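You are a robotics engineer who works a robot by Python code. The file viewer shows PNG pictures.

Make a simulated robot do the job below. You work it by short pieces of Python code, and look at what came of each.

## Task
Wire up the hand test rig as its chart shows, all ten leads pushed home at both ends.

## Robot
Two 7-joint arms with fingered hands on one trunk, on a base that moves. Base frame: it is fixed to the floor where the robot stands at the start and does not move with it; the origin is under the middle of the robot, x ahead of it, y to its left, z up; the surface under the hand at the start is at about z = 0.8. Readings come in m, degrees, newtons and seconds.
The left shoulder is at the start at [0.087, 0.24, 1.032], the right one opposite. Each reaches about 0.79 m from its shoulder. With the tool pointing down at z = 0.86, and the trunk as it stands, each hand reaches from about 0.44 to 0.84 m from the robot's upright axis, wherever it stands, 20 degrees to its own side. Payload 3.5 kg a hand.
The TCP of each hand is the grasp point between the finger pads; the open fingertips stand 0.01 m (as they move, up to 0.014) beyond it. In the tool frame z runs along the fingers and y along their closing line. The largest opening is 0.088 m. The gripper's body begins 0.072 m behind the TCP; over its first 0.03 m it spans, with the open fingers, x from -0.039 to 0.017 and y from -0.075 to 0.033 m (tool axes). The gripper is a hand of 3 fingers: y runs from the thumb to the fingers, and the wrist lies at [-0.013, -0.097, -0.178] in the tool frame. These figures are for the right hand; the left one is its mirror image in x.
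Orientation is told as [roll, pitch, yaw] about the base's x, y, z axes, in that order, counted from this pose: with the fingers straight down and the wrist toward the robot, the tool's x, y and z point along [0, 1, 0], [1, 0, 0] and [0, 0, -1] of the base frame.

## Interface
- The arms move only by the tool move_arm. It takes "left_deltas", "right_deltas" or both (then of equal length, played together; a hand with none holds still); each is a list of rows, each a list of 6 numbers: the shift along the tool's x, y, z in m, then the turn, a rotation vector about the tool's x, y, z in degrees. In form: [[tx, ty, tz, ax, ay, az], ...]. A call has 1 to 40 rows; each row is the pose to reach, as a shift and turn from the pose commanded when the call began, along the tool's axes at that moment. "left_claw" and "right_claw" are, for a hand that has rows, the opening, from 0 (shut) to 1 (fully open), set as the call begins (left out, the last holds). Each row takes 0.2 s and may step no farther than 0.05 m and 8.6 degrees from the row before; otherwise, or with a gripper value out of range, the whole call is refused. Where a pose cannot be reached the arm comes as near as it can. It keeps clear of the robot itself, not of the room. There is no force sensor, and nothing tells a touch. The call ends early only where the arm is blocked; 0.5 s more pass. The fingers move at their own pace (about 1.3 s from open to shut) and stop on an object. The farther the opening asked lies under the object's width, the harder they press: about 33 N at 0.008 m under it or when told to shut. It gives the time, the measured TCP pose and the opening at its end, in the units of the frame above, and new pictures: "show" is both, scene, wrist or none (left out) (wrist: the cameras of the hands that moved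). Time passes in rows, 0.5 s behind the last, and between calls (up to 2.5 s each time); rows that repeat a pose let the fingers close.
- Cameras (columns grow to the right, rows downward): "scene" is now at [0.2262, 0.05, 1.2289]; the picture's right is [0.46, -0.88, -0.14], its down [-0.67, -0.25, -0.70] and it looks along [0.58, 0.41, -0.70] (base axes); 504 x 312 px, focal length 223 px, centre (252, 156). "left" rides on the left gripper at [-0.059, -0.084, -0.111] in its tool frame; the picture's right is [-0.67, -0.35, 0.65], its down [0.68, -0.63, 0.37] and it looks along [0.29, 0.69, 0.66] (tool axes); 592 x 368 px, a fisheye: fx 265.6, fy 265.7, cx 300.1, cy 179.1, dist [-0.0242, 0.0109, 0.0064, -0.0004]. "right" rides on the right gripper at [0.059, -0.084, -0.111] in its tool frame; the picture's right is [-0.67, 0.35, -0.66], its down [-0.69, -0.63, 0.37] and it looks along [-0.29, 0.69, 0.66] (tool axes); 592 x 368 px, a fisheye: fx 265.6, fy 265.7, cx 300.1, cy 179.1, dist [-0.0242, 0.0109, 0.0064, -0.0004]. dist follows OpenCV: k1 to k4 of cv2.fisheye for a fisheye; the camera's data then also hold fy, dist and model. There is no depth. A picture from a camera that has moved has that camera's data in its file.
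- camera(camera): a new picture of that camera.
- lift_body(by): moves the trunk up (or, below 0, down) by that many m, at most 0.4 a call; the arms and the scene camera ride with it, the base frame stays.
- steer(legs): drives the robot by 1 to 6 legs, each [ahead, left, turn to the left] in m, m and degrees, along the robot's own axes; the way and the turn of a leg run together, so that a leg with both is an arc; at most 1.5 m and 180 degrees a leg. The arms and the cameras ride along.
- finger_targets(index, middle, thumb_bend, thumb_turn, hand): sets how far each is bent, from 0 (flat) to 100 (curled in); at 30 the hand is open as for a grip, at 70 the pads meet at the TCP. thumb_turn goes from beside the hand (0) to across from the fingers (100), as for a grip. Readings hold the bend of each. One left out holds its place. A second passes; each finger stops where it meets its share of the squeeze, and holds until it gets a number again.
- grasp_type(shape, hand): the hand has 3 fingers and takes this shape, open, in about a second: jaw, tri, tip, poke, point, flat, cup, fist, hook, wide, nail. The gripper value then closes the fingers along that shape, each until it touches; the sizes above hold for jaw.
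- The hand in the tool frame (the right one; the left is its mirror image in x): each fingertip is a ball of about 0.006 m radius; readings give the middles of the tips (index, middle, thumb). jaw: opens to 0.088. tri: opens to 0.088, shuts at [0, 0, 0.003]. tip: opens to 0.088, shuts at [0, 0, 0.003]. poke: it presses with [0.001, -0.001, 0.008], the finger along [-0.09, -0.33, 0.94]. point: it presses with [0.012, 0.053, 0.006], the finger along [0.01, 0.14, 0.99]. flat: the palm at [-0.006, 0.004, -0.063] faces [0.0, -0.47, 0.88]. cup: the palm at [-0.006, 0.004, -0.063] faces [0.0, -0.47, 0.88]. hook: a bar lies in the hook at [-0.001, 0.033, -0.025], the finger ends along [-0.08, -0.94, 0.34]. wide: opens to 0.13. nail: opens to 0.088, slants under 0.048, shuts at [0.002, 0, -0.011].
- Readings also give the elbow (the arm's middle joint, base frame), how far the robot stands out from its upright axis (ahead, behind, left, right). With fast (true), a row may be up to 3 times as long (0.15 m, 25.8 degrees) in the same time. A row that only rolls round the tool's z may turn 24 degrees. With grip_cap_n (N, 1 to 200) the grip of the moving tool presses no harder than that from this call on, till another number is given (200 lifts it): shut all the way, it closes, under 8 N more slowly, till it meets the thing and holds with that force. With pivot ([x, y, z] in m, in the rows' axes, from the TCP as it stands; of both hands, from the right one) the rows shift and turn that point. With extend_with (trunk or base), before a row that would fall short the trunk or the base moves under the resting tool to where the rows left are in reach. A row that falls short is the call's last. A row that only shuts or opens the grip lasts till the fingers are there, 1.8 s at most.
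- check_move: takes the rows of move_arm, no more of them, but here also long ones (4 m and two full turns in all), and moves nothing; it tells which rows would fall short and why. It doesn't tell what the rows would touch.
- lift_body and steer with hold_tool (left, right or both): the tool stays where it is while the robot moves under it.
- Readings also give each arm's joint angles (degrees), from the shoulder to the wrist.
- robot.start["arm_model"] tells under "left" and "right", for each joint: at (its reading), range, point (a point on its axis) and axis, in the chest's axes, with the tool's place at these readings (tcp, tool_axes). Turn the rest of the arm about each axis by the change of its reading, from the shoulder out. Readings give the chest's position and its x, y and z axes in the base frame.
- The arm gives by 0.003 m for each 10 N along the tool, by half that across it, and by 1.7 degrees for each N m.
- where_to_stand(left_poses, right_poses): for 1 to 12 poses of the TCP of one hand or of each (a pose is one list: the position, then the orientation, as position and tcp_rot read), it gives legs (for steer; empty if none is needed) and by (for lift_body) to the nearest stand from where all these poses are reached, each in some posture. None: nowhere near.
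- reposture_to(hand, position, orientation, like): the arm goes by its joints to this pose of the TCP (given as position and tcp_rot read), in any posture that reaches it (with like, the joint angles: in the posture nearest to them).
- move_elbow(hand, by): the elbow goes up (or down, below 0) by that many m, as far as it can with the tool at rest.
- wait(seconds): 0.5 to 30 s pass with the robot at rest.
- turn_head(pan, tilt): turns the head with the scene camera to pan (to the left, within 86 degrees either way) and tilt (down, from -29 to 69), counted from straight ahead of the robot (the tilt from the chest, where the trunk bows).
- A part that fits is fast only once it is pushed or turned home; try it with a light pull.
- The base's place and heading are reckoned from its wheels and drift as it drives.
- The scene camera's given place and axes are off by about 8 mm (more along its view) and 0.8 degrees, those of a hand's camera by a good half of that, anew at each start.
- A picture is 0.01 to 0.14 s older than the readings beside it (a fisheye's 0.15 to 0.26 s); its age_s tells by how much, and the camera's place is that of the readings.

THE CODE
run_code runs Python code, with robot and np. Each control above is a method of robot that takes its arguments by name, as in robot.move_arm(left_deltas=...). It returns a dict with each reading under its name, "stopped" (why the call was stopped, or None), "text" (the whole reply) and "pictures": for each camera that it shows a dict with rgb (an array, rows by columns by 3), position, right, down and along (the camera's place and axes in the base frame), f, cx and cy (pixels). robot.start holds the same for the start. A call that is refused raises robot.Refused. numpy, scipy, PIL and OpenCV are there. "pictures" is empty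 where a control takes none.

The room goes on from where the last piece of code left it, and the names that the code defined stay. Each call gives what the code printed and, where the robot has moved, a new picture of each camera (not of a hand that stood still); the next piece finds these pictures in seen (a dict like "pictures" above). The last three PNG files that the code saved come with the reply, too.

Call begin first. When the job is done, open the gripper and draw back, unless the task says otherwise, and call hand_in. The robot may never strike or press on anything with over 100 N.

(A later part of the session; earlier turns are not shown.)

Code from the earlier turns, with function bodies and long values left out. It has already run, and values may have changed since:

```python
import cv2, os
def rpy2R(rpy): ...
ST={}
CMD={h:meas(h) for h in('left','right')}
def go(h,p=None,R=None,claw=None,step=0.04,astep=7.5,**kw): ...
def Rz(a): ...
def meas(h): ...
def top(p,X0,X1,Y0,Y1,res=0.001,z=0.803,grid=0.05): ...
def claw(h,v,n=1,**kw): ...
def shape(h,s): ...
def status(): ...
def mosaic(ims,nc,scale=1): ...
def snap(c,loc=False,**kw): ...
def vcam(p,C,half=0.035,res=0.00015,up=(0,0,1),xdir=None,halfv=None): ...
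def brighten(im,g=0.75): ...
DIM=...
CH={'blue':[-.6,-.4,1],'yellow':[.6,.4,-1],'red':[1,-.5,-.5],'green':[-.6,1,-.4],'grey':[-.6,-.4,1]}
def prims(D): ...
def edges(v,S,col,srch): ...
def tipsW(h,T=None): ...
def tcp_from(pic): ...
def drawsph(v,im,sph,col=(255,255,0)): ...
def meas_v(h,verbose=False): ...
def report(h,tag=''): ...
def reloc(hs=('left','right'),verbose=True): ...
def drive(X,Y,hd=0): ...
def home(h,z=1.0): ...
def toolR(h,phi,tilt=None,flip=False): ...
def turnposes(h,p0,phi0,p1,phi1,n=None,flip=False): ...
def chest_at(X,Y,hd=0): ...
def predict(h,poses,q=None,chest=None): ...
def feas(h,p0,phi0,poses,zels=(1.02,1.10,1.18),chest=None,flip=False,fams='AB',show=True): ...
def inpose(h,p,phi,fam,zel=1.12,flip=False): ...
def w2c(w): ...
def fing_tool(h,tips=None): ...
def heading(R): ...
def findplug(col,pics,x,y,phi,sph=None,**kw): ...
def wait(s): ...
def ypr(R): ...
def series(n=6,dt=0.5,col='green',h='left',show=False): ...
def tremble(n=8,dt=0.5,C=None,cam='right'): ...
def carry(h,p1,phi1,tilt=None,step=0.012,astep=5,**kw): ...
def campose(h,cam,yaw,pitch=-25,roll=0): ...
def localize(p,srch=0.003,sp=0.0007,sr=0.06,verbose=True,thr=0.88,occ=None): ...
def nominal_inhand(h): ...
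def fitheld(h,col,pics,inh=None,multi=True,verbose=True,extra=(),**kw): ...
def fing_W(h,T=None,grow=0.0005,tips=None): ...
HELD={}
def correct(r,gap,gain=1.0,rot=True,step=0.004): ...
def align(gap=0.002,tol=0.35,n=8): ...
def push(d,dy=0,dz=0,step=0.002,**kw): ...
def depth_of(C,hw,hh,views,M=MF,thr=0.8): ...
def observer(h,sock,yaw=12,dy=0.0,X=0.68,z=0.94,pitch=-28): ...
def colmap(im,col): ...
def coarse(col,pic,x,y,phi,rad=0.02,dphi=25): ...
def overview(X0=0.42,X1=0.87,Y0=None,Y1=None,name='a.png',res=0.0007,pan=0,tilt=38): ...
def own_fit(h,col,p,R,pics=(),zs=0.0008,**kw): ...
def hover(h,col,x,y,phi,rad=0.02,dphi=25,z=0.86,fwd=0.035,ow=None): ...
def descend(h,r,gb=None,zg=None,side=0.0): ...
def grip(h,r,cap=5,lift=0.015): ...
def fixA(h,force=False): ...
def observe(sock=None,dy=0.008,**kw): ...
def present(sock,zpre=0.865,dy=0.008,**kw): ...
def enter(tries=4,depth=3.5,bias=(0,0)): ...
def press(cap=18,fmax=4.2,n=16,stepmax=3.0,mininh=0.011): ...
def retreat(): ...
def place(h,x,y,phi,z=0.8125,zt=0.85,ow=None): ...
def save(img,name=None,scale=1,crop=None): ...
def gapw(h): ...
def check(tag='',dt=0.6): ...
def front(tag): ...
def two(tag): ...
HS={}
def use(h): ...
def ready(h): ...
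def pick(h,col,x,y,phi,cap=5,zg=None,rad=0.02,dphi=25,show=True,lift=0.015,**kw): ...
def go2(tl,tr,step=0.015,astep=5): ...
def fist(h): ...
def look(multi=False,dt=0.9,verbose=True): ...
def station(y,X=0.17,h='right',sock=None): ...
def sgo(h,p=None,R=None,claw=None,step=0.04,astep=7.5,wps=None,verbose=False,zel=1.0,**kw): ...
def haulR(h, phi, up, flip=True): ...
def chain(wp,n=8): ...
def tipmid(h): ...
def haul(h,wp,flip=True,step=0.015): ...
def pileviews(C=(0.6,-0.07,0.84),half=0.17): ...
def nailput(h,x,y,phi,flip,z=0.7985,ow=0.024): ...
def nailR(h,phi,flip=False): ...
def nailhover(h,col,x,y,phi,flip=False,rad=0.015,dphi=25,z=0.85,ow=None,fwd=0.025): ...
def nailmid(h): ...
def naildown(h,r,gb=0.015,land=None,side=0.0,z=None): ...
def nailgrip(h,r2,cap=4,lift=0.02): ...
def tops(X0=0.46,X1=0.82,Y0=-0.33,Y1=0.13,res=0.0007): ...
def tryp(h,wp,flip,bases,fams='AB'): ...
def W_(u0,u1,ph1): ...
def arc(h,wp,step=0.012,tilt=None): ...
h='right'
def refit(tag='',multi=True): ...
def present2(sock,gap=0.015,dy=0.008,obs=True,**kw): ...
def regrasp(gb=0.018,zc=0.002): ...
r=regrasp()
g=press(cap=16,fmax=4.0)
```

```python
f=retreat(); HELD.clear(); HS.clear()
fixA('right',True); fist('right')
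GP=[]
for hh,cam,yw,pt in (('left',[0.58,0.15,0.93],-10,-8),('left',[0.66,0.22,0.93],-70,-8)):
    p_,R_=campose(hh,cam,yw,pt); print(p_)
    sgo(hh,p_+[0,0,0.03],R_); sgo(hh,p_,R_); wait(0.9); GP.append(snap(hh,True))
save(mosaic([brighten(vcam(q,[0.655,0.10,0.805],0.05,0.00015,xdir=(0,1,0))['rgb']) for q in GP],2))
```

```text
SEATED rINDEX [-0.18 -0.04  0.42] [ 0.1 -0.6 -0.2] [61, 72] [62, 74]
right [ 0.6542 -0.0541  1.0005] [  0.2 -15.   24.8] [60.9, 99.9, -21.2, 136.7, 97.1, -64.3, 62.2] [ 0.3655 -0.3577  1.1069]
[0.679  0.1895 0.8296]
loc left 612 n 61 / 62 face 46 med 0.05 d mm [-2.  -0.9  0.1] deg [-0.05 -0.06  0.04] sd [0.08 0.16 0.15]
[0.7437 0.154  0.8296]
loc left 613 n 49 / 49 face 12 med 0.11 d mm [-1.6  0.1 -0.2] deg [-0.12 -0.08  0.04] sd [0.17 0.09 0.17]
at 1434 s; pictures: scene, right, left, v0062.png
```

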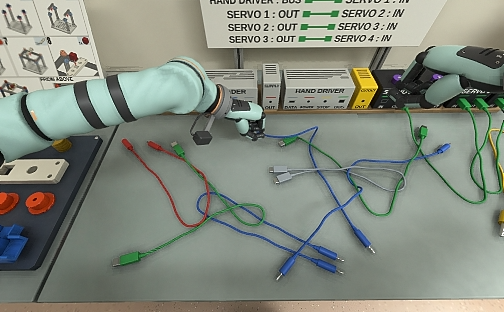

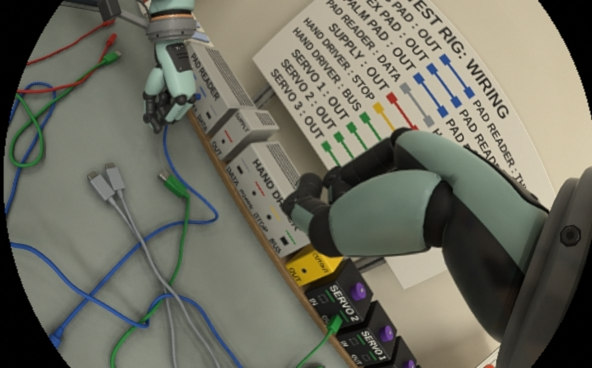

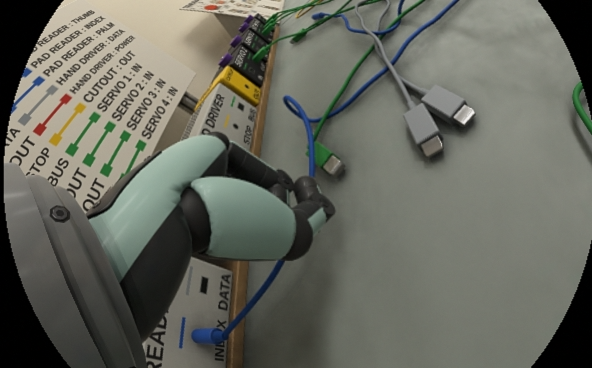

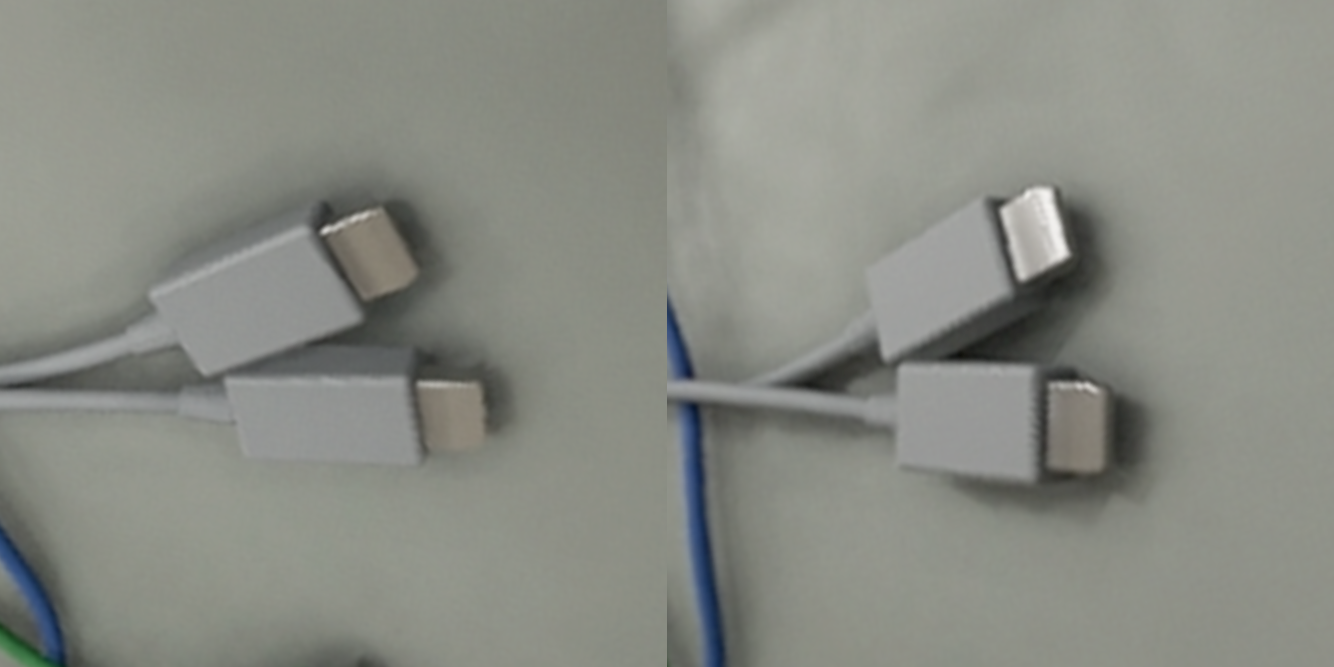

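```python
print(CH)
DIM['grey'].update(L=0.029,W=0.016,H=0.009,r0=0.0032,r1=0.0022)
ra=findplug('grey',GP,0.663,0.104,90,dims=('L','W','H','r0','r1'),srch=(0.004,0.003,0.0015,0.001))
rb=findplug('grey',GP,0.643,0.094,115,dims=('L','W','H','r0','r1'),srch=(0.004,0.003,0.0015,0.001))
v=[vcam(q,[0.655,0.10,0.805],0.045,0.00015,xdir=(0,1,0),halfv=0.025) for q in GP]
cm=[cv2.cvtColor((colmap(a['f32'],'grey')*255).astype(np.uint8),cv2.COLOR_GRAY2RGB) for a in v]
save(mosaic(ra['ims']+rb['ims']+cm,2))
```

```text
{'blue': [-0.6, -0.4, 1], 'yellow': [0.6, 0.4, -1], 'red': [1, -0.5, -0.5], 'green': [-0.6, 1, -0.4], 'grey': [-0.6, -0.4, 1]}
fit grey p [0.6651 0.1168 0.8071] ypr [90.1  1.6 12. ] sd mm [0.19 0.47 0.45] deg [1.63 1.11 0.81] inl [34, 39] of [45, 51] {'L': np.float64(24.74), 'W': np.float64(20.37), 'H': np.float64(9.35), 'r0': np.float64(7.72), 'r1': np.float64(4.92)}
fit grey p [0.6408 0.1072 0.8093] ypr [110.6  -0.5  10.8] sd mm [0.38 0.96 0.25] deg [1.72 0.7  0.32] inl [67, 63] of [75, 76] {'L': np.float64(30.59), 'W': np.float64(12.92), 'H': np.float64(9.73), 'r0': np.float64(2.7), 'r1': np.float64(0.99)}
at 1434 s; pictures: v0063.png
```

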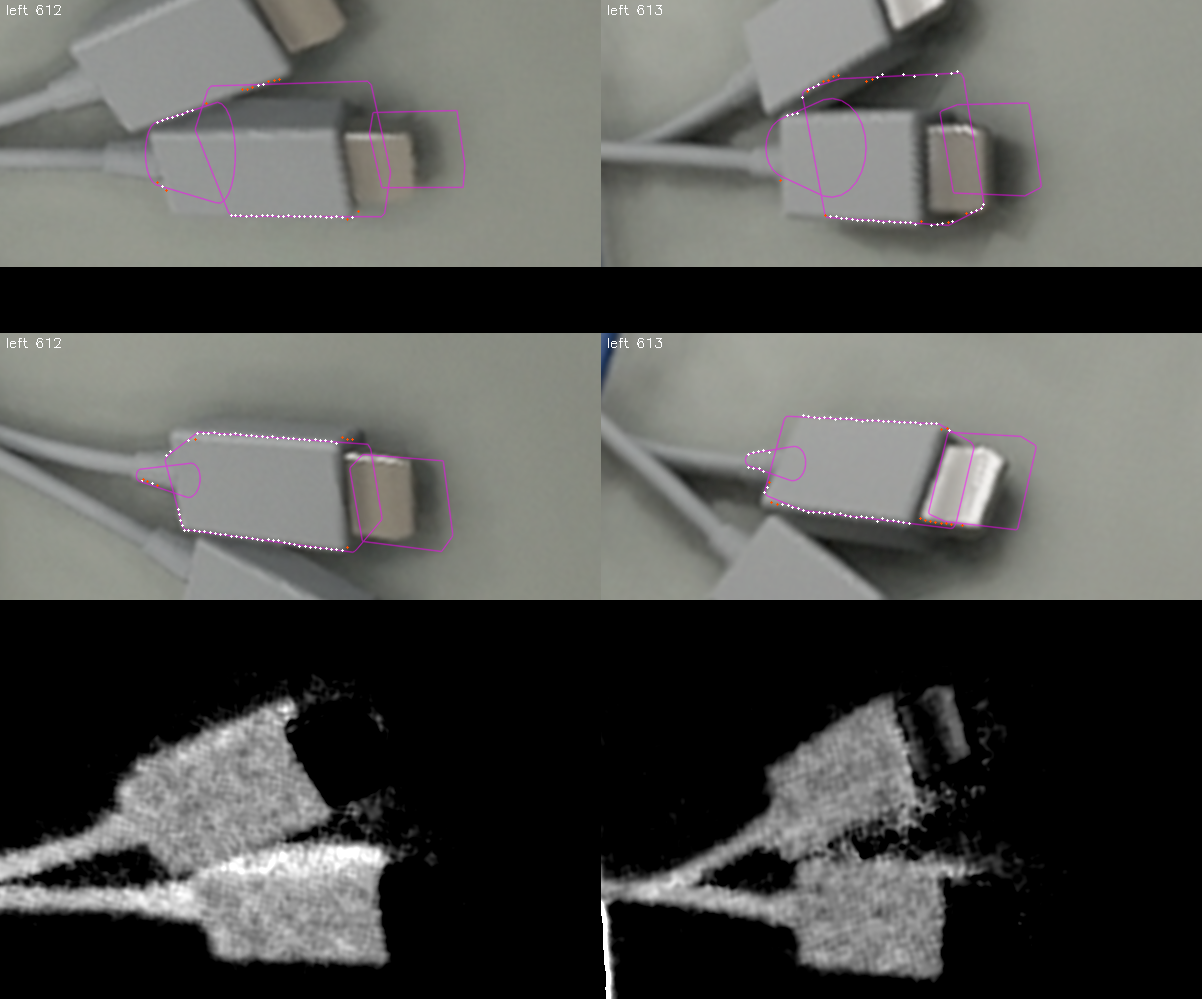

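```python
V=[vcam(q,[0.655,0.10,0.805],0.05,0.00015,xdir=(0,1,0)) for q in GP]
def tri2(V,u1,u2):
    A=np.zeros((3,3)); b=np.zeros(3)
    for v,u in zip(V,(u1,u2)):
        d=v['along']+v['right']*(u[0]-v['cx'])/v['f']+v['down']*(u[1]-v['cy'])/v['f']; d/=np.linalg.norm(d); M=np.eye(3)-np.outer(d,d); A+=M; b+=M@v['position']
    return np.linalg.solve(A,b)
YA=np.array([tri2(V,*u) for u in [((226,377),(233,363)),((411,376),(369,365)),((420,463),(369,482)),((243,455),(229,463))]])
YT=np.array([tri2(V,*u) for u in [((481,381),(436,383)),((484,447),(436,472))]])
YB=np.array([tri2(V,*u) for u in [((152,294),(200,269)),((308,226),(318,199)),((361,320),(347,292)),((205,375),(219,361))]])
for Y in (YA,YB): print(Y,[round(np.linalg.norm(Y[i]-Y[(i+1)%4])*1e3,1) for i in range(4)])
print(YT)
```

```text
[[0.6598 0.0832 0.8101]
 [0.6594 0.1123 0.8101]
 [0.676  0.1115 0.8092]
 [0.6756 0.0821 0.8096]] [np.float64(29.1), np.float64(16.6), np.float64(29.4), np.float64(15.8)]
[[0.6448 0.075  0.8103]
 [0.6352 0.101  0.8093]
 [0.6494 0.1069 0.8098]
 [0.6595 0.0797 0.8099]] [np.float64(27.8), np.float64(15.4), np.float64(29.0), np.float64(15.5)]
[[0.6617 0.122  0.8075]
 [0.674  0.1213 0.8069]]
at 1434 s; pictures: none, as the robot has not moved
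```

```python
DIM['grey'].update(L=0.0290,W=0.0158,H=0.0087,Lt=0.0105,Wt=0.012,Ht=0.0045,r0=0.0031,r1=0.0022)
ra=findplug('grey',GP,0.6677,0.0974,90.5,srch=(0.0015,0.001),sp=(0.002,0.002,0.001),sr=(3,3,3))
h='left'
WY=[(0.667,0.10,0.811,90,4),(0.67,0.08,0.89,70,4),(0.70,-0.05,1.02,30,4),(0.69,-0.25,1.02,-10,4),(0.62,-0.42,0.87,-35,4),(0.60,-0.455,0.81,-35,4)]
tryp(h,WY,False,[(0.12,-0.2),(0.12,-0.3),(0.17,-0.25),(0.17,-0.33)],fams='A')
save(mosaic(ra['ims'],2))
```

```text
fit grey p [0.6678 0.1114 0.8061] ypr [89.7  0.   1. ] sd mm [0.13 0.15 0.25] deg [1.   0.6  0.33] inl [63, 75] of [91, 81] {}
left flip False (0.12, -0.2) [('A', 1.02, 0.0, 11), ('A', 1.1, 0.0, 13), ('A', 1.18, 0.0, 1)]
left flip False (0.12, -0.3) [('A', 1.02, 0.0, 22), ('A', 1.1, 0.0, 11), ('A', 1.18, 0.0, 1)]
left flip False (0.17, -0.25) [('A', 1.02, 0.0, 17), ('A', 1.1, 0.0, 15), ('A', 1.18, 0.0, 1)]
left flip False (0.17, -0.33) [('A', 1.18, 0.0, 1)]
at 1434 s; pictures: v0064.png
```

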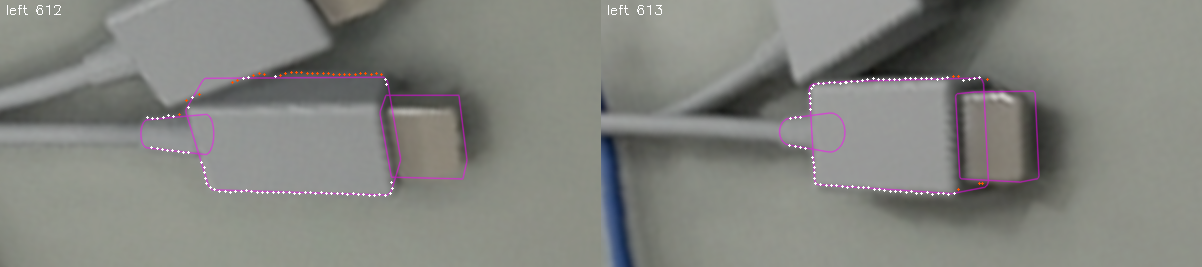

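```python
sgo(h,wps=[(CMD[h][0]+[-0.02,0,0.06],None),home(h)]); ready(h)
station(-0.24,X=0.14,h='left')
sgo(h,[0.6677,0.135,0.86],toolR(h,90),claw=w2c(0.032)); wait(0.8)
r=own_fit(h,'grey',ra['p'],ra['R'],srch=(0.0025,0.0015,0.001))
d=r['p']-ra['p']; d[2]=0; print('shift',d*1e3)
off=meas(h)[0]-CMD[h][0]; off[2]=0; o=(d if np.linalg.norm(d)<0.004 else 0)-0.5*off
go(h,np.array([0.6755,0.1205,0.825])+o,None,step=0.01,verbose=False); wait(0.4)
go(h,np.array([0.6755,0.1205,0.8125])+o,None,step=0.004,verbose=False); wait(0.5); a=snap(h)
go(h,np.array([0.6635,0.113,0.8125])+o,None,step=0.003,verbose=False); wait(0.5)
go(h,np.array([0.6677,0.110,0.8125])+o,None,claw=w2c(0.023),step=0.002,verbose=False)
go(h,np.array([0.6677,0.097,0.8125])+o,None,step=0.003,verbose=False); wait(0.8); b=snap(h)
r2=own_fit(h,'grey',r['p'],r['R'],srch=(0.0025,0.0015,0.001))
save(mosaic(r['ims']+r2['ims']+[brighten(vcam(q,[0.66,0.10,0.805],0.045,0.00015,xdir=(0,1,0),halfv=0.035)['rgb']) for q in(a,b)],2))
```

```text
loc left 614 n 67 / 67 face 31 med 0.08 d mm [-4.4 -4.7 -1.5] deg [ 0.01 -0.17 -0.1 ] sd [0.05 0.12 0.1 ]
reloc: base [ 0.1456 -0.2397 -0.0742] -> [ 0.1411 -0.2435 -0.1768]
fit grey p [0.6673 0.1116 0.8069] ypr [88.9  1.9  1.7] sd mm [0.33 0.16 0.63] deg [3.73 1.88 0.96] inl [101] of [123] {}
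shift [-0.4673  0.181   0.    ]
fit grey p [0.6659 0.1075 0.8077] ypr [83.7  7.2 -1.6] sd mm [0.52 0.69 0.69] deg [5.   2.63 1.74] inl [51] of [68] {}
at 1457 s; pictures: scene, right, left, v0065.png
```

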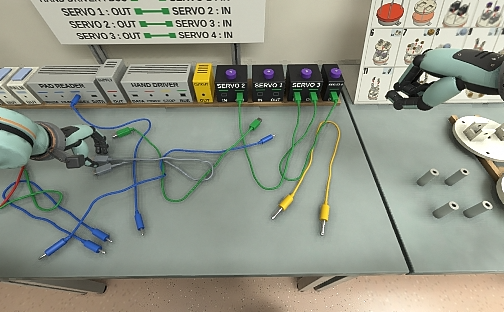

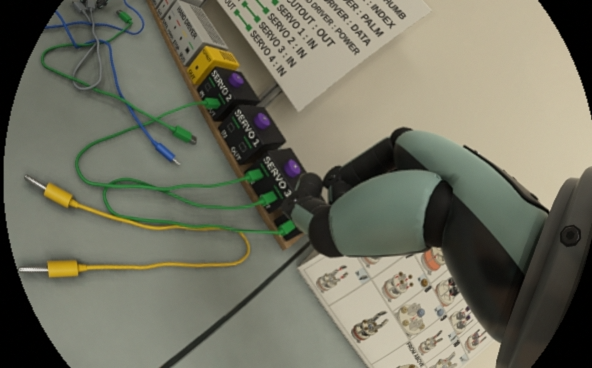

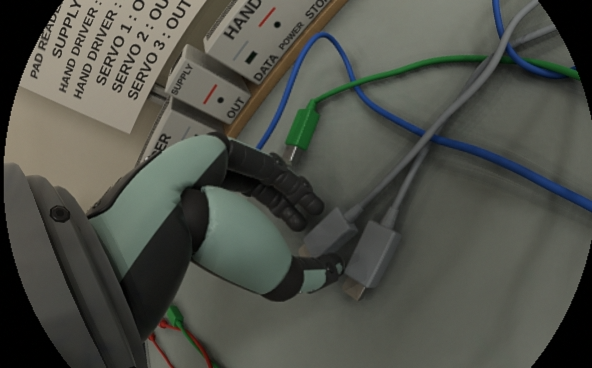

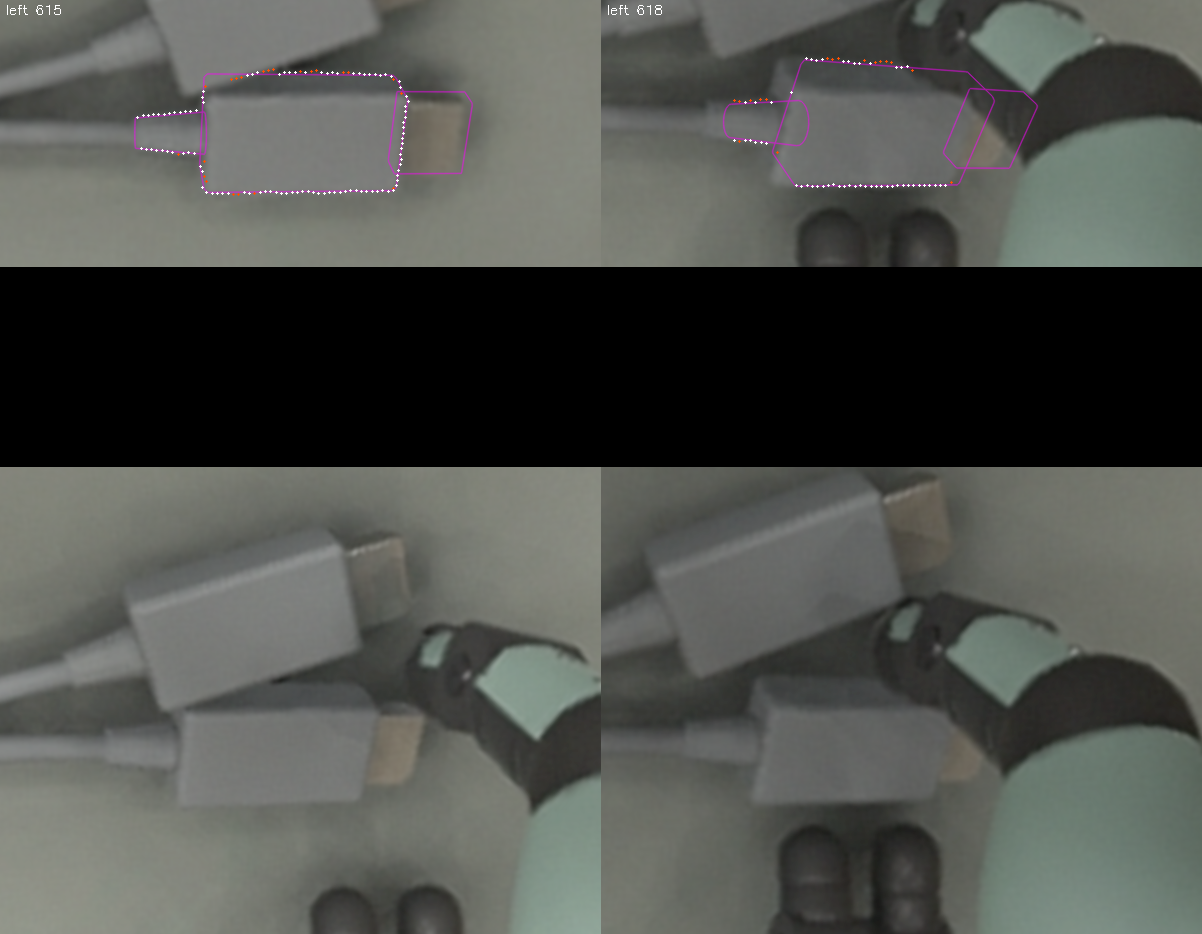

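```python
go(h,CMD[h][0]+[0,-0.004,0],None,step=0.002,verbose=False)
go(h,np.r_[CMD[h][0][:2],0.8100],None,step=0.002,verbose=False); wait(0.6); print(meas(h)[0])
r2=own_fit(h,'grey',np.array([0.6672,0.1055,0.8056]),Rz(89),srch=(0.002,0.0012,0.001),sr=(3,3,4),zs=0.0004)
f=grip(h,r2,4); print(gapw(h)); save(mosaic(r2['ims']+f['ims'],2))
```

```text
[0.6666 0.0902 0.8102]
fit grey p [0.6676 0.1056 0.806 ] ypr [87.7 -0.7 -3. ] sd mm [0.33 0.31 0.37] deg [2.2  1.56 0.87] inl [73] of [93] {}
w 0.0147 [[-0.0066, 0.0125, 0.0027], [0.0069, 0.0119, 0.0035], [0.0005, -0.0153, 0.0018]] inh [12.7 -2.9  1.5] ypr [86.4  3.6 -4. ] inl [72] [79]
0.0275
at 1463 s; pictures: scene, left, v0066.png
```

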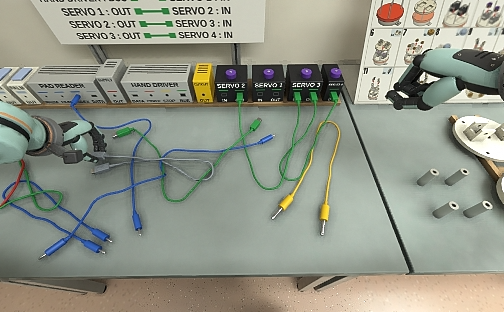

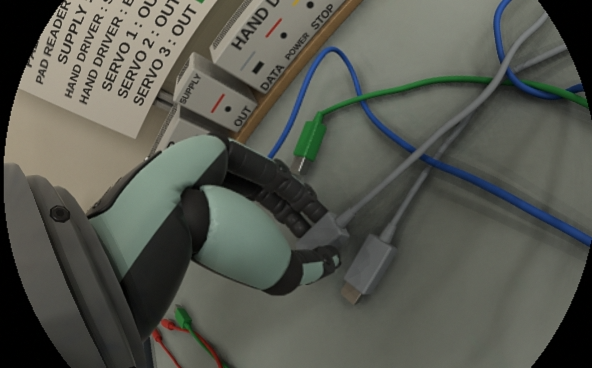

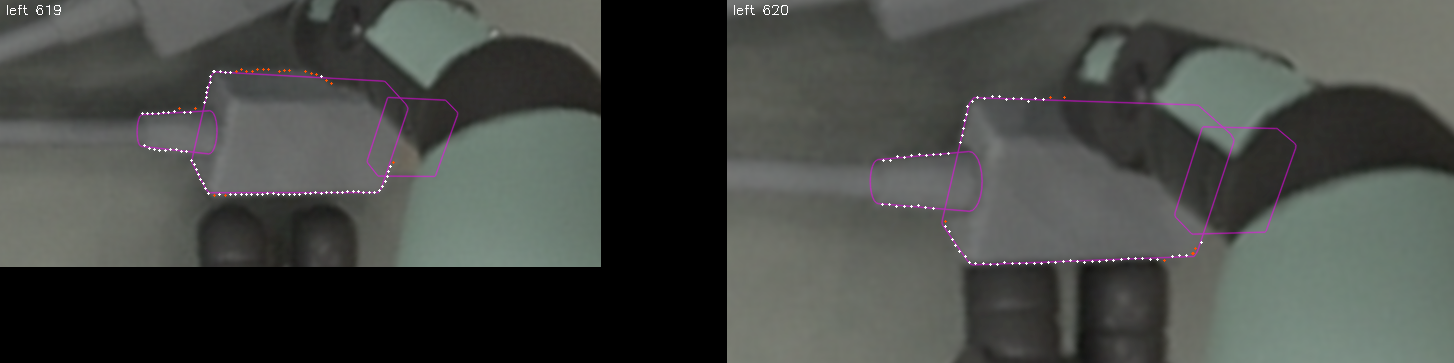

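```python
def held_ok(h,col): 
    g=gapw(h); print('gap %.1f'%(g*1e3)); assert g>DIM[col]['W']+0.006,'lost'
arc(h,[(0.675,0.07,0.89,70),(0.69,0.0,0.97,45),(0.70,-0.10,1.03,20)],step=0.015); held_ok(h,'grey'); wait(0.5); ims=[tops(0.46,0.84,-0.4,0.15)]
arc(h,[(0.69,-0.22,1.04,-5),(0.66,-0.34,0.98,-25),(0.62,-0.42,0.89,-35)],step=0.015); held_ok(h,'grey'); wait(0.5)
ims+=[brighten(snap(h)['rgb'])]; save(mosaic(ims,2)); status()
```

```text
gap 27.0
gap 27.5
left [ 0.6179 -0.4239  0.8906] [   4.1    0.  -125.2] cmderr [-2.1 -3.9  0.6] w 0.0147 tri q [102.2, 12.1, -60.8, 63.1, 133.7, -88.8, -31.8] elb [ 0.544 -0.084  1.033]
right [ 0.6154 -0.4647  0.9993] [  0.  -14.9  24.6] cmderr [-0.7 -0.6 -1.8] w 0.0 fist q [61.0, 99.0, -21.8, 136.9, 96.3, -65.1, 62.7] elb [ 0.33  -0.768  1.108]
base [ 0.1411 -0.2435 -0.1768] chest [ 0.1953 -0.2456  1.0462] t 1477.5
at 1477 s; pictures: scene, left, v0067.png
```

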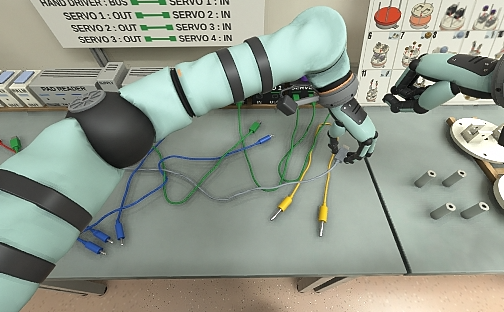

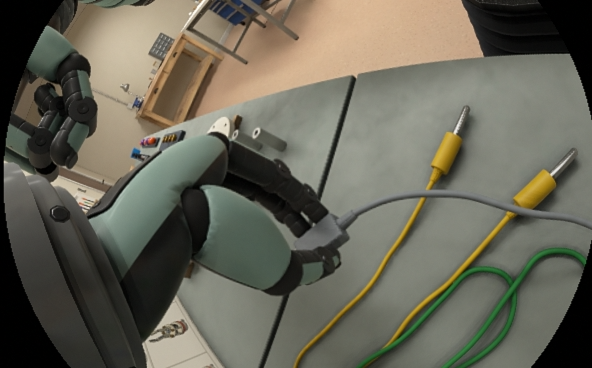

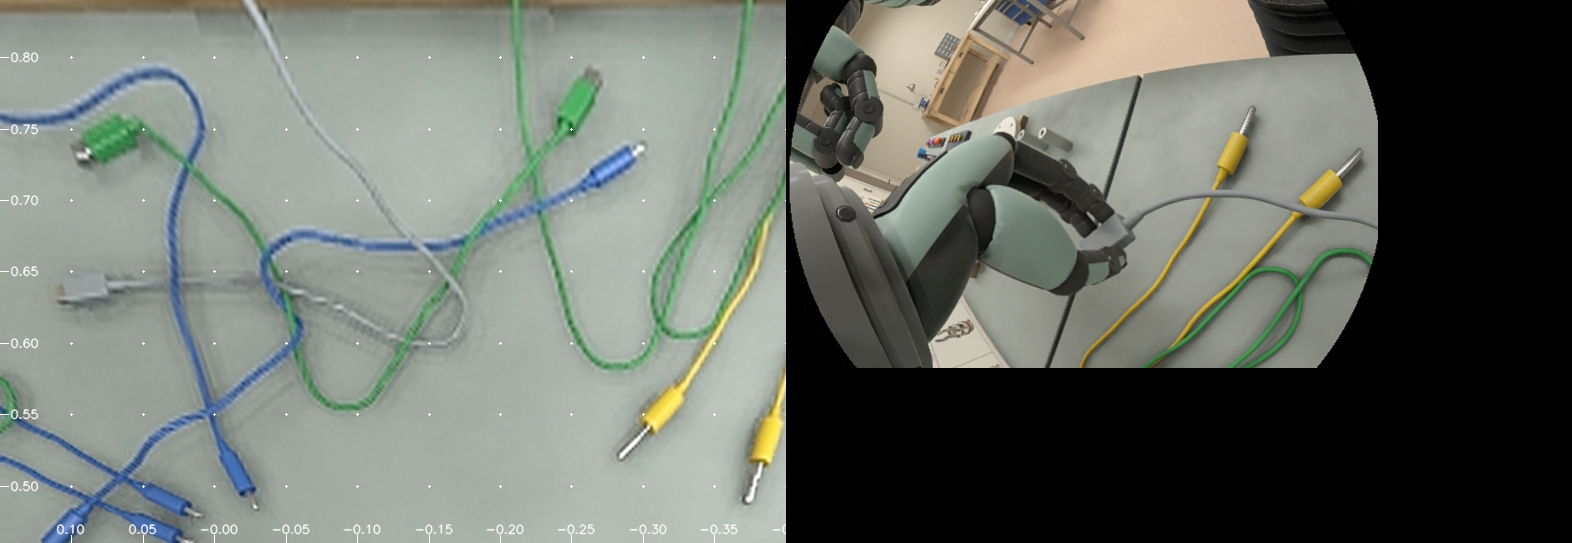

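```python
place(h,0.60,-0.447,-35,z=0.8108,zt=0.85,ow=0.024)
sgo(h,wps=[([0.62,-0.33,0.92],toolR(h,0)),home(h)]); s=overview(Y0=-0.52,Y1=0.2,res=0.0006,pan=0)
```

```text
at 1490 s; pictures: scene, left, v0068.png
```

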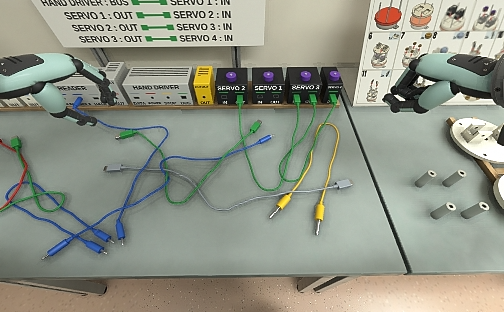

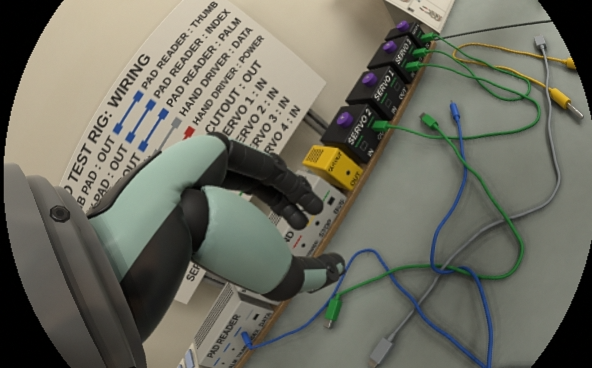

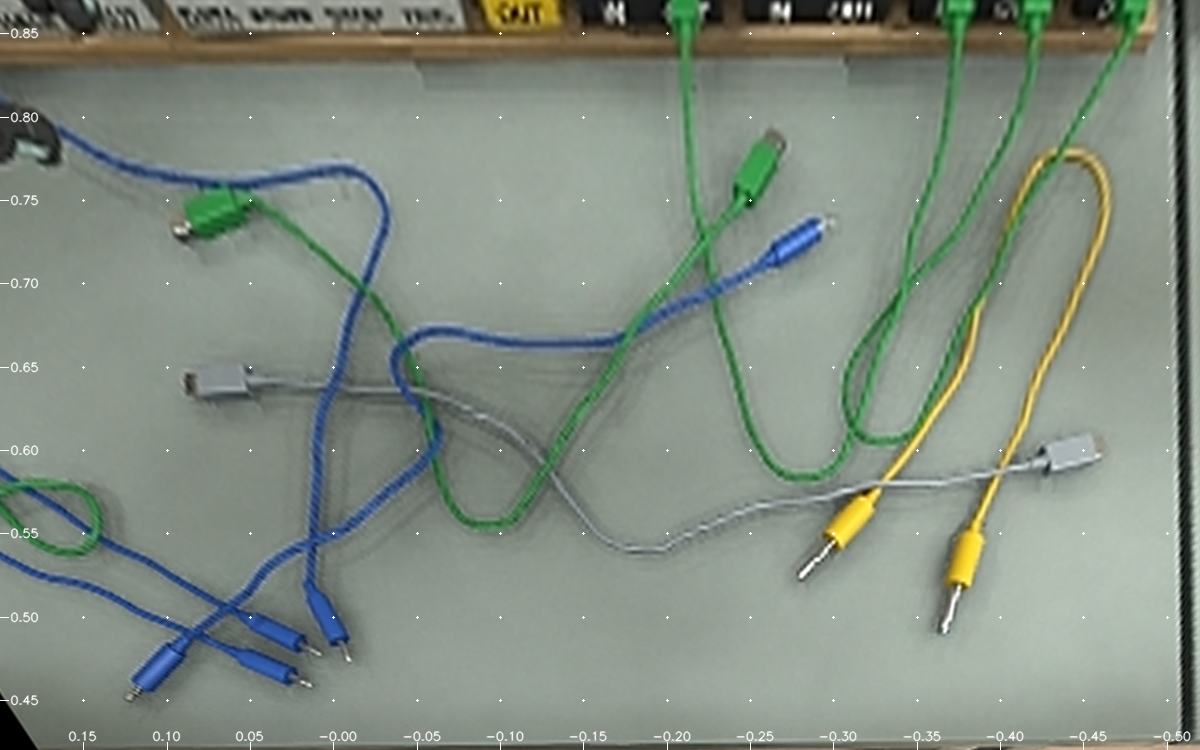

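```python
WL=[(0.47,0.108,0.795,-220,0),(0.49,0.06,0.88,-200,0),(0.53,-0.05,0.97,-165,0),(0.60,-0.2,0.93,-120,0),(0.645,-0.285,0.80,-95,0)]
tryp('left',WL,True,[(0.08,-0.24),(0.08,-0.12),(0.05,-0.05),(0.1,-0.05)])
WU=[(0.725,-0.28,0.795,-65,0),(0.73,-0.25,0.9,-50,0),(0.72,-0.1,1.05,0,0),(0.6,0.08,1.03,60,0),(0.47,0.21,0.8,100,0)]
tryp('left',WU,False,[(0.08,-0.24),(0.12,-0.3)]); tryp('right',WU,False,[(0.08,0.0),(0.08,0.15)])
```

```text
left flip True (0.08, -0.24) [('A', 1.02, 0.0, 4), ('A', 1.1, 0.0, 1), ('B', 1.02, 0.112, 1), ('B', 1.1, 0.112, 1), ('B', 1.18, 0.044, 1)]
left flip True (0.08, -0.12) [('A', 1.02, 0.0, 15), ('A', 1.1, 0.0, 9), ('B', 1.02, 0.104, 1), ('B', 1.1, 0.027, 1), ('B', 1.18, 0.027, 1)]
left flip True (0.05, -0.05) [('A', 1.02, 0.003, 1), ('A', 1.1, 0.003, 1), ('B', 1.02, 0.108, 1), ('B', 1.1, 0.062, 1), ('B', 1.18, 0.062, 1)]
left flip True (0.1, -0.05) [('A', 1.02, 0.0, 14), ('A', 1.1, 0.0, 1), ('B', 1.02, 0.116, 1), ('B', 1.1, 0.03, 1), ('B', 1.18, 0.03, 1)]
left flip False (0.08, -0.24) []
left flip False (0.12, -0.3) []
right flip False (0.08, 0.0) [('A', 1.02, 0.013, 1), ('A', 1.1, 0.013, 1), ('B', 1.1, 0.218, 1), ('B', 1.18, 0.217, 1)]
right flip False (0.08, 0.15) [('A', 1.02, 0.077, 1), ('A', 1.1, 0.076, 1), ('A', 1.18, 0.076, 1), ('B', 1.02, 0.0, 25), ('B', 1.1, 0.0, 33)]
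at 1490 s; pictures: none, as the robot has not moved
```

```python
drive(0.08,-0.12,0); h='left'
sgo(h,[0.68,-0.02,0.94],rpy2R([0,-22,0])); reloc((h,))
sgo(h,[0.52,0.06,0.92],nailR(h,-190,True))
r=nailhover(h,'blue',0.47,0.11,-218,flip=True,fwd=0.02,rad=0.02)
assert r['ninl'][0]>60
r2=naildown(h,r); f=nailgrip(h,r2,cap=3.5); save(mosaic(r['ims']+r2['ims']+f['ims'],2))
```

```text
loc left 624 n 72 / 72 face 27 med 0.07 d mm [-0.2  1.  -1. ] deg [-0.   -0.03 -0.1 ] sd [0.05 0.16 0.19]
reloc: base [ 0.0751 -0.1279 -0.0768] -> [ 0.0749 -0.126  -0.1773]
fit blue p [0.4655 0.1101 0.8076] ypr [135.1   1.    0. ] sd mm [0.25 0.47 0.98] deg [0.03 1.87 0.93] inl [99] of [99] {}
score 0.7
fit blue p [0.465  0.1095 0.8078] ypr [135.    0.7   0. ] sd mm [0.24 0.45 0.67] deg [0.01 1.63 1.2 ] inl [66] of [67] {}
xy err [-0.3 -0.3  0. ]
down [0.4761 0.0957 0.7938] [[-0.0019, 0.0165, -0.011], [0.0062, -0.0033, -0.0394], [-0.0014, -0.0182, -0.0125]]
w 0.0067 [[-0.0026, 0.0078, -0.0103], [0.007, -0.0033, -0.0445], [-0.0021, -0.0117, -0.0108]] centre [ -3.9  -1.9 -12.6] [132.2   0.7  -0.1] [57] [57]
at 1511 s; pictures: scene, right, left, v0069.png
```

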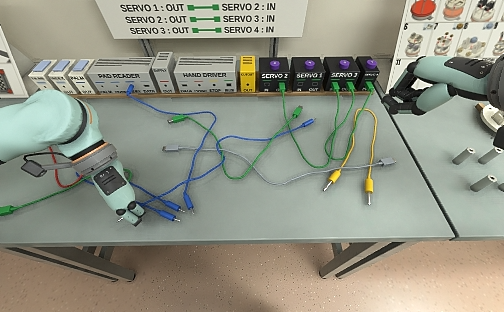

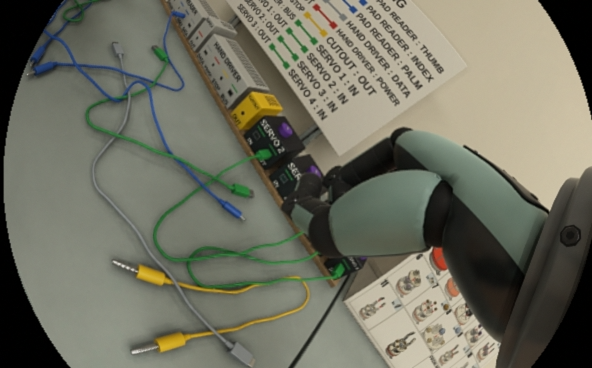

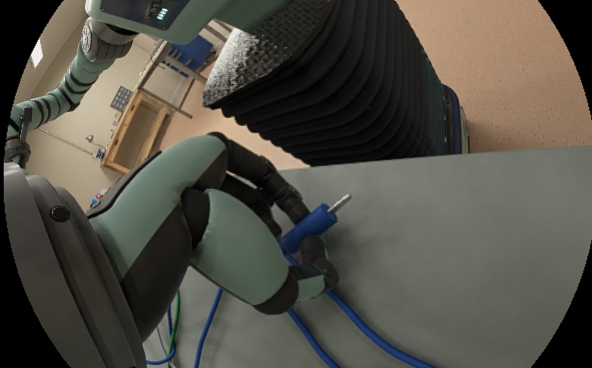

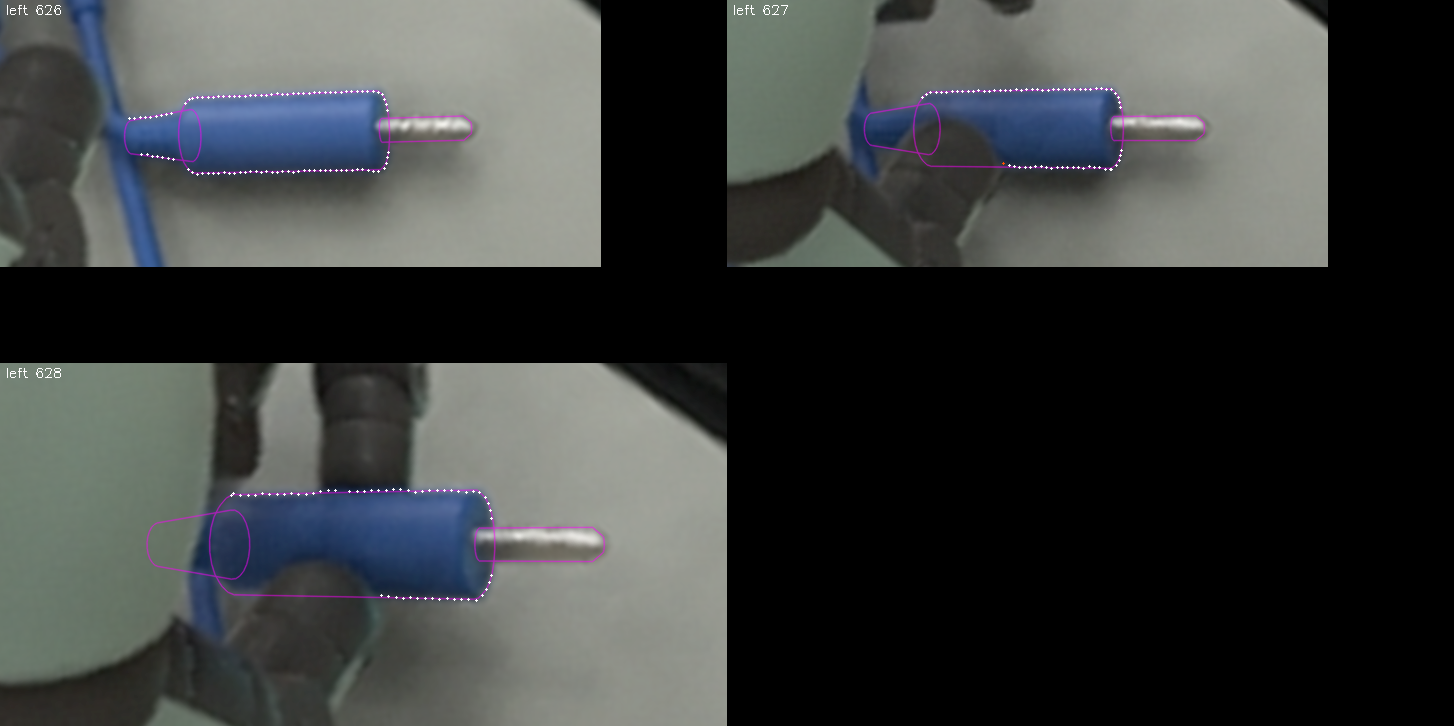

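```python
haul(h,[(0.485,0.06,0.88,-205,0),(0.52,-0.05,0.97,-165,0),(0.585,-0.2,0.94,-125,0),(0.64,-0.28,0.85,-95,0)],step=0.015)
assert ST[h+'_gripper_width']>0.004
nailput(h,0.645,-0.282,-95,True); HELD.clear()
sgo(h,wps=[([0.62,-0.2,0.92],nailR(h,-120,True)),home(h)]); s=overview(Y0=-0.5,Y1=0.22,res=0.0006,pan=0)
```

```text
w 0.0067 [[-0.0026, 0.0078, -0.0103], [0.007, -0.0033, -0.0445], [-0.0021, -0.0117, -0.0108]] [121.5, 13.3, -94.9, 75.1, 92.4, -80.6, 114.6]
at 1530 s; pictures: scene, left, v0070.png
```

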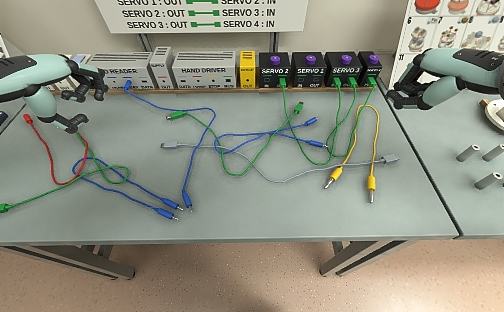

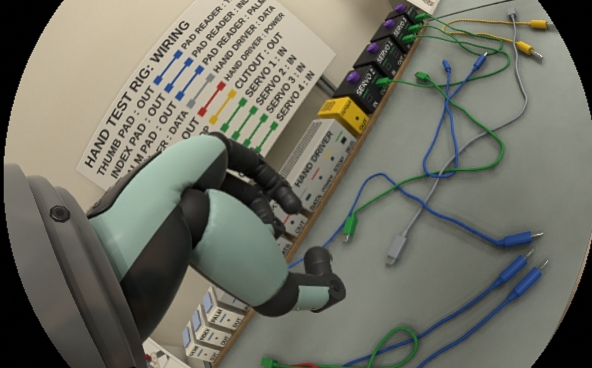

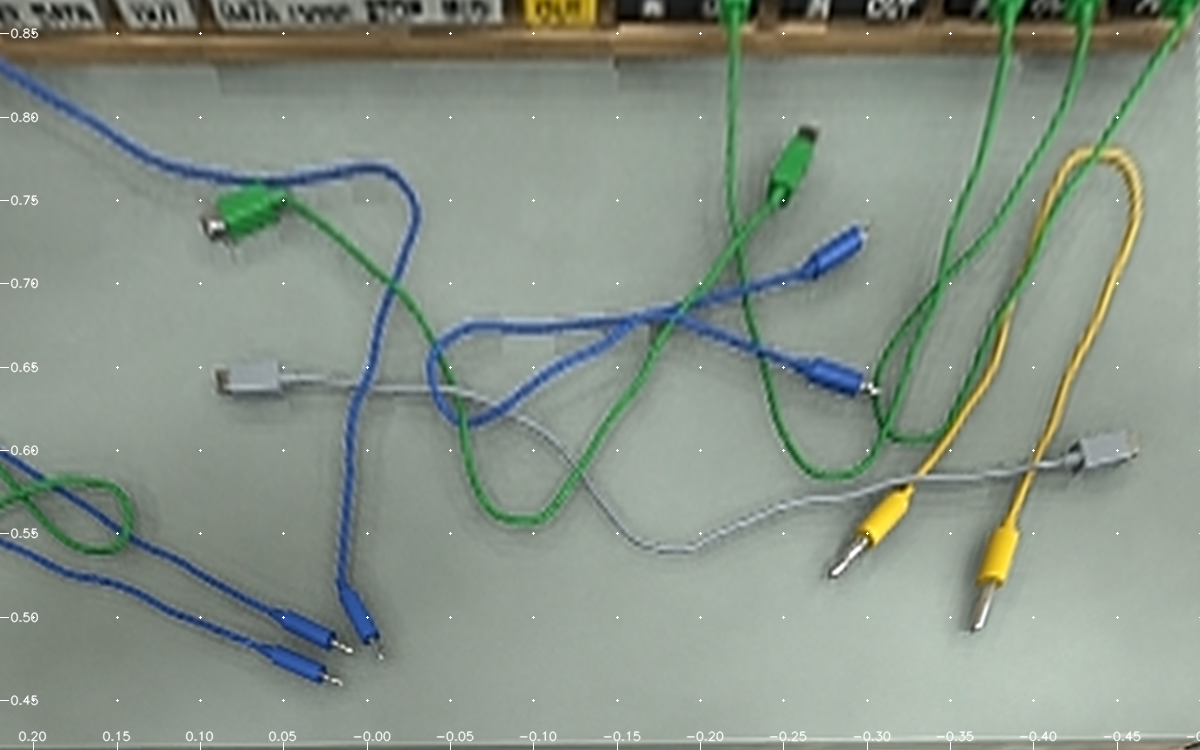

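```python
ready('right'); fist('left'); drive(0.13,-0.04,0); h='right'
sgo(h,[0.72,-0.14,0.93],rpy2R([0,-22,-12])); reloc((h,))
r=hover(h,'green',0.77,-0.255,-22,0.015,20,ow=0.025); assert r['ninl'][0]>50 and abs(ypr(r['R'])[2])<15
r2=descend(h,r); f=grip(h,r2,4); check('up')
arc(h,[(0.745,-0.275,0.85,-45),(0.70,-0.295,0.85,-75)]); check('arc')
save(mosaic(r['ims']+f['ims']+[brighten(top(snap(h),0.6,0.78,-0.36,-0.12,0.0004,z=0.806))],2))
```

```text
loc right 630 n 53 / 53 face 28 med 0.06 d mm [1.7 1.9 0.3] deg [-0.02  0.07  0.12] sd [0.06 0.17 0.13]
reloc: base [ 0.1351 -0.0365 -0.3773] -> [ 0.1367 -0.0356 -0.2574]
fit green p [ 0.783  -0.267   0.8071] ypr [-27.5   4.4   5. ] sd mm [0.19 0.2  0.47] deg [1.1  1.31 0.57] inl [124] of [128] {}
coarse score 0.55
fit green p [ 0.7845 -0.2671  0.8068] ypr [-29.2   2.3   1.8] sd mm [0.34 0.22 0.37] deg [2.05 1.05 0.77] inl [88] of [91] {}
xy error mm [2.3 1.6 0. ]
w 0.0114 [[0.0073, 0.0126, 0.0032], [-0.0084, 0.0117, 0.003], [-0.0002, -0.0113, 0.0033]] inh [-16.5  -0.1   6.5] ypr [-34.3   6.   -0.5] inl [62] [62]
up gap 23.4 w 0.0114 [64.0, 66.0, 66.0, 100.0] inh [-16.6  -0.6   6. ] rel [-8.   4.9 -0.5] inl [62] OK
arc gap 24.9 w 0.0102 [63.0, 65.0, 65.0, 100.0] inh [-17.3   0.8   6.4] rel [-4.9  4.  -3.1] inl [59] OK
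at 1556 s; pictures: scene, right, left, v0071.png
```

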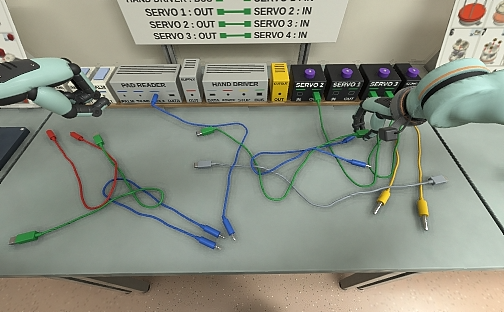

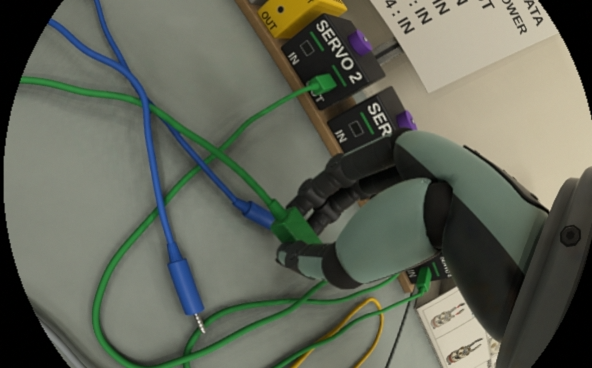

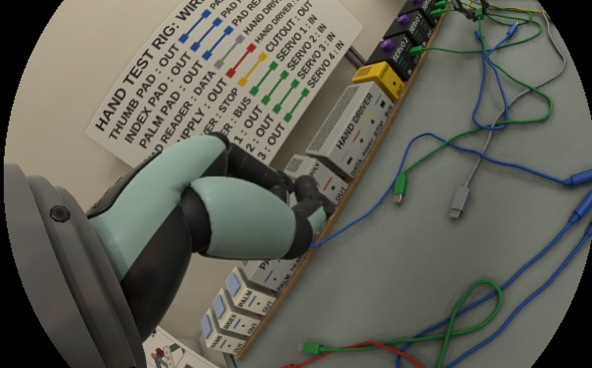

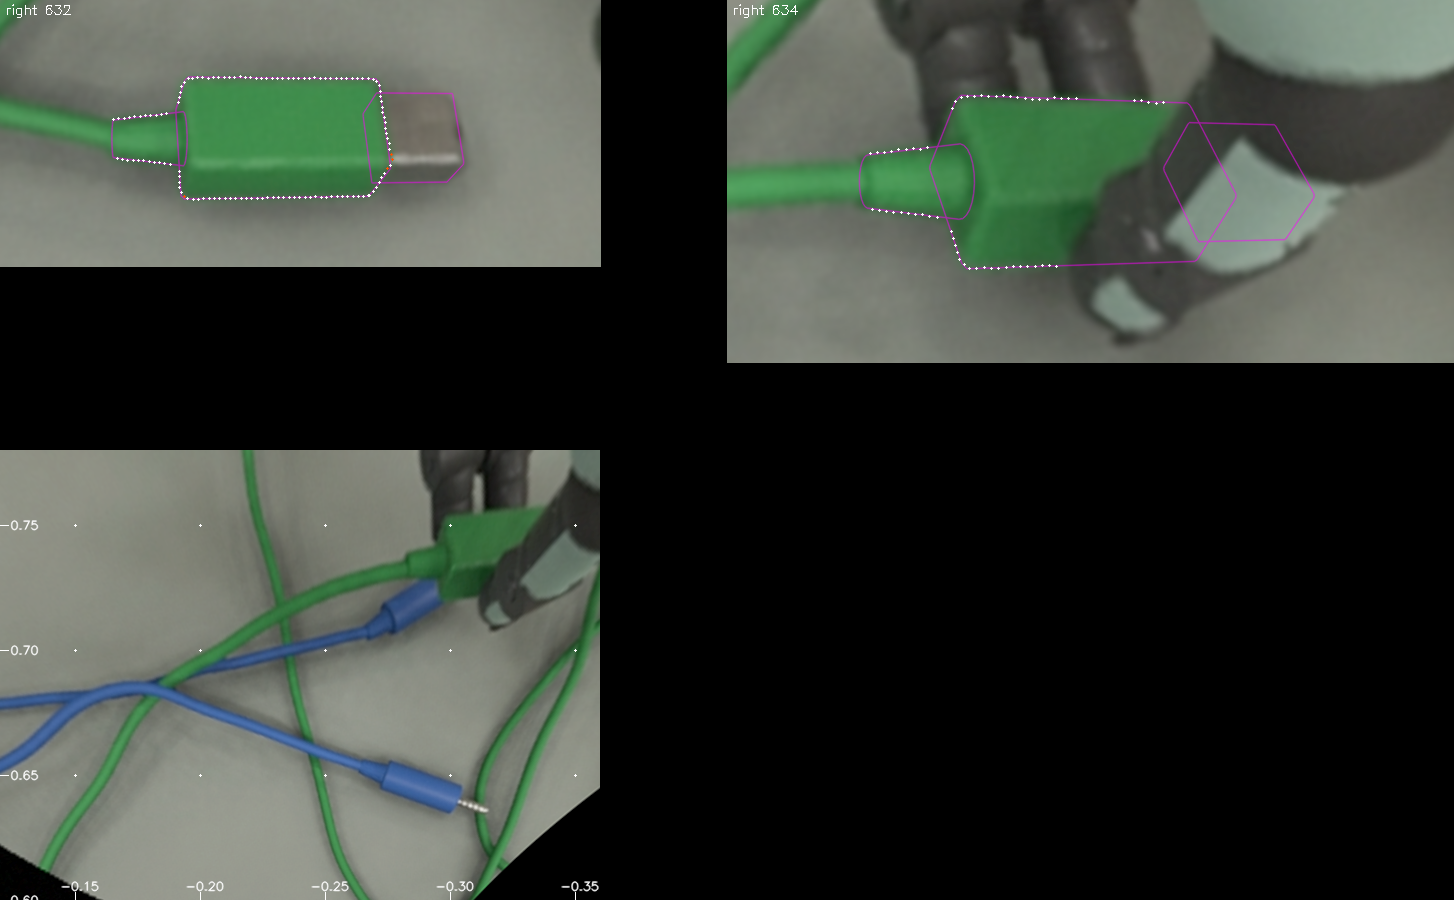

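```python
arc(h,[(0.65,-0.305,0.845,-90),(0.68,-0.297,0.84,-82)])
place(h,0.68,-0.297,-82,zt=0.84,ow=0.023)
sgo(h,[0.70,-0.30,0.87],toolR(h,-65)); wait(0.8)
save(brighten(top(snap(h),0.58,0.78,-0.36,-0.04,0.0004,z=0.806)))
```

```text
at 1566 s; pictures: scene, right, v0072.png
```

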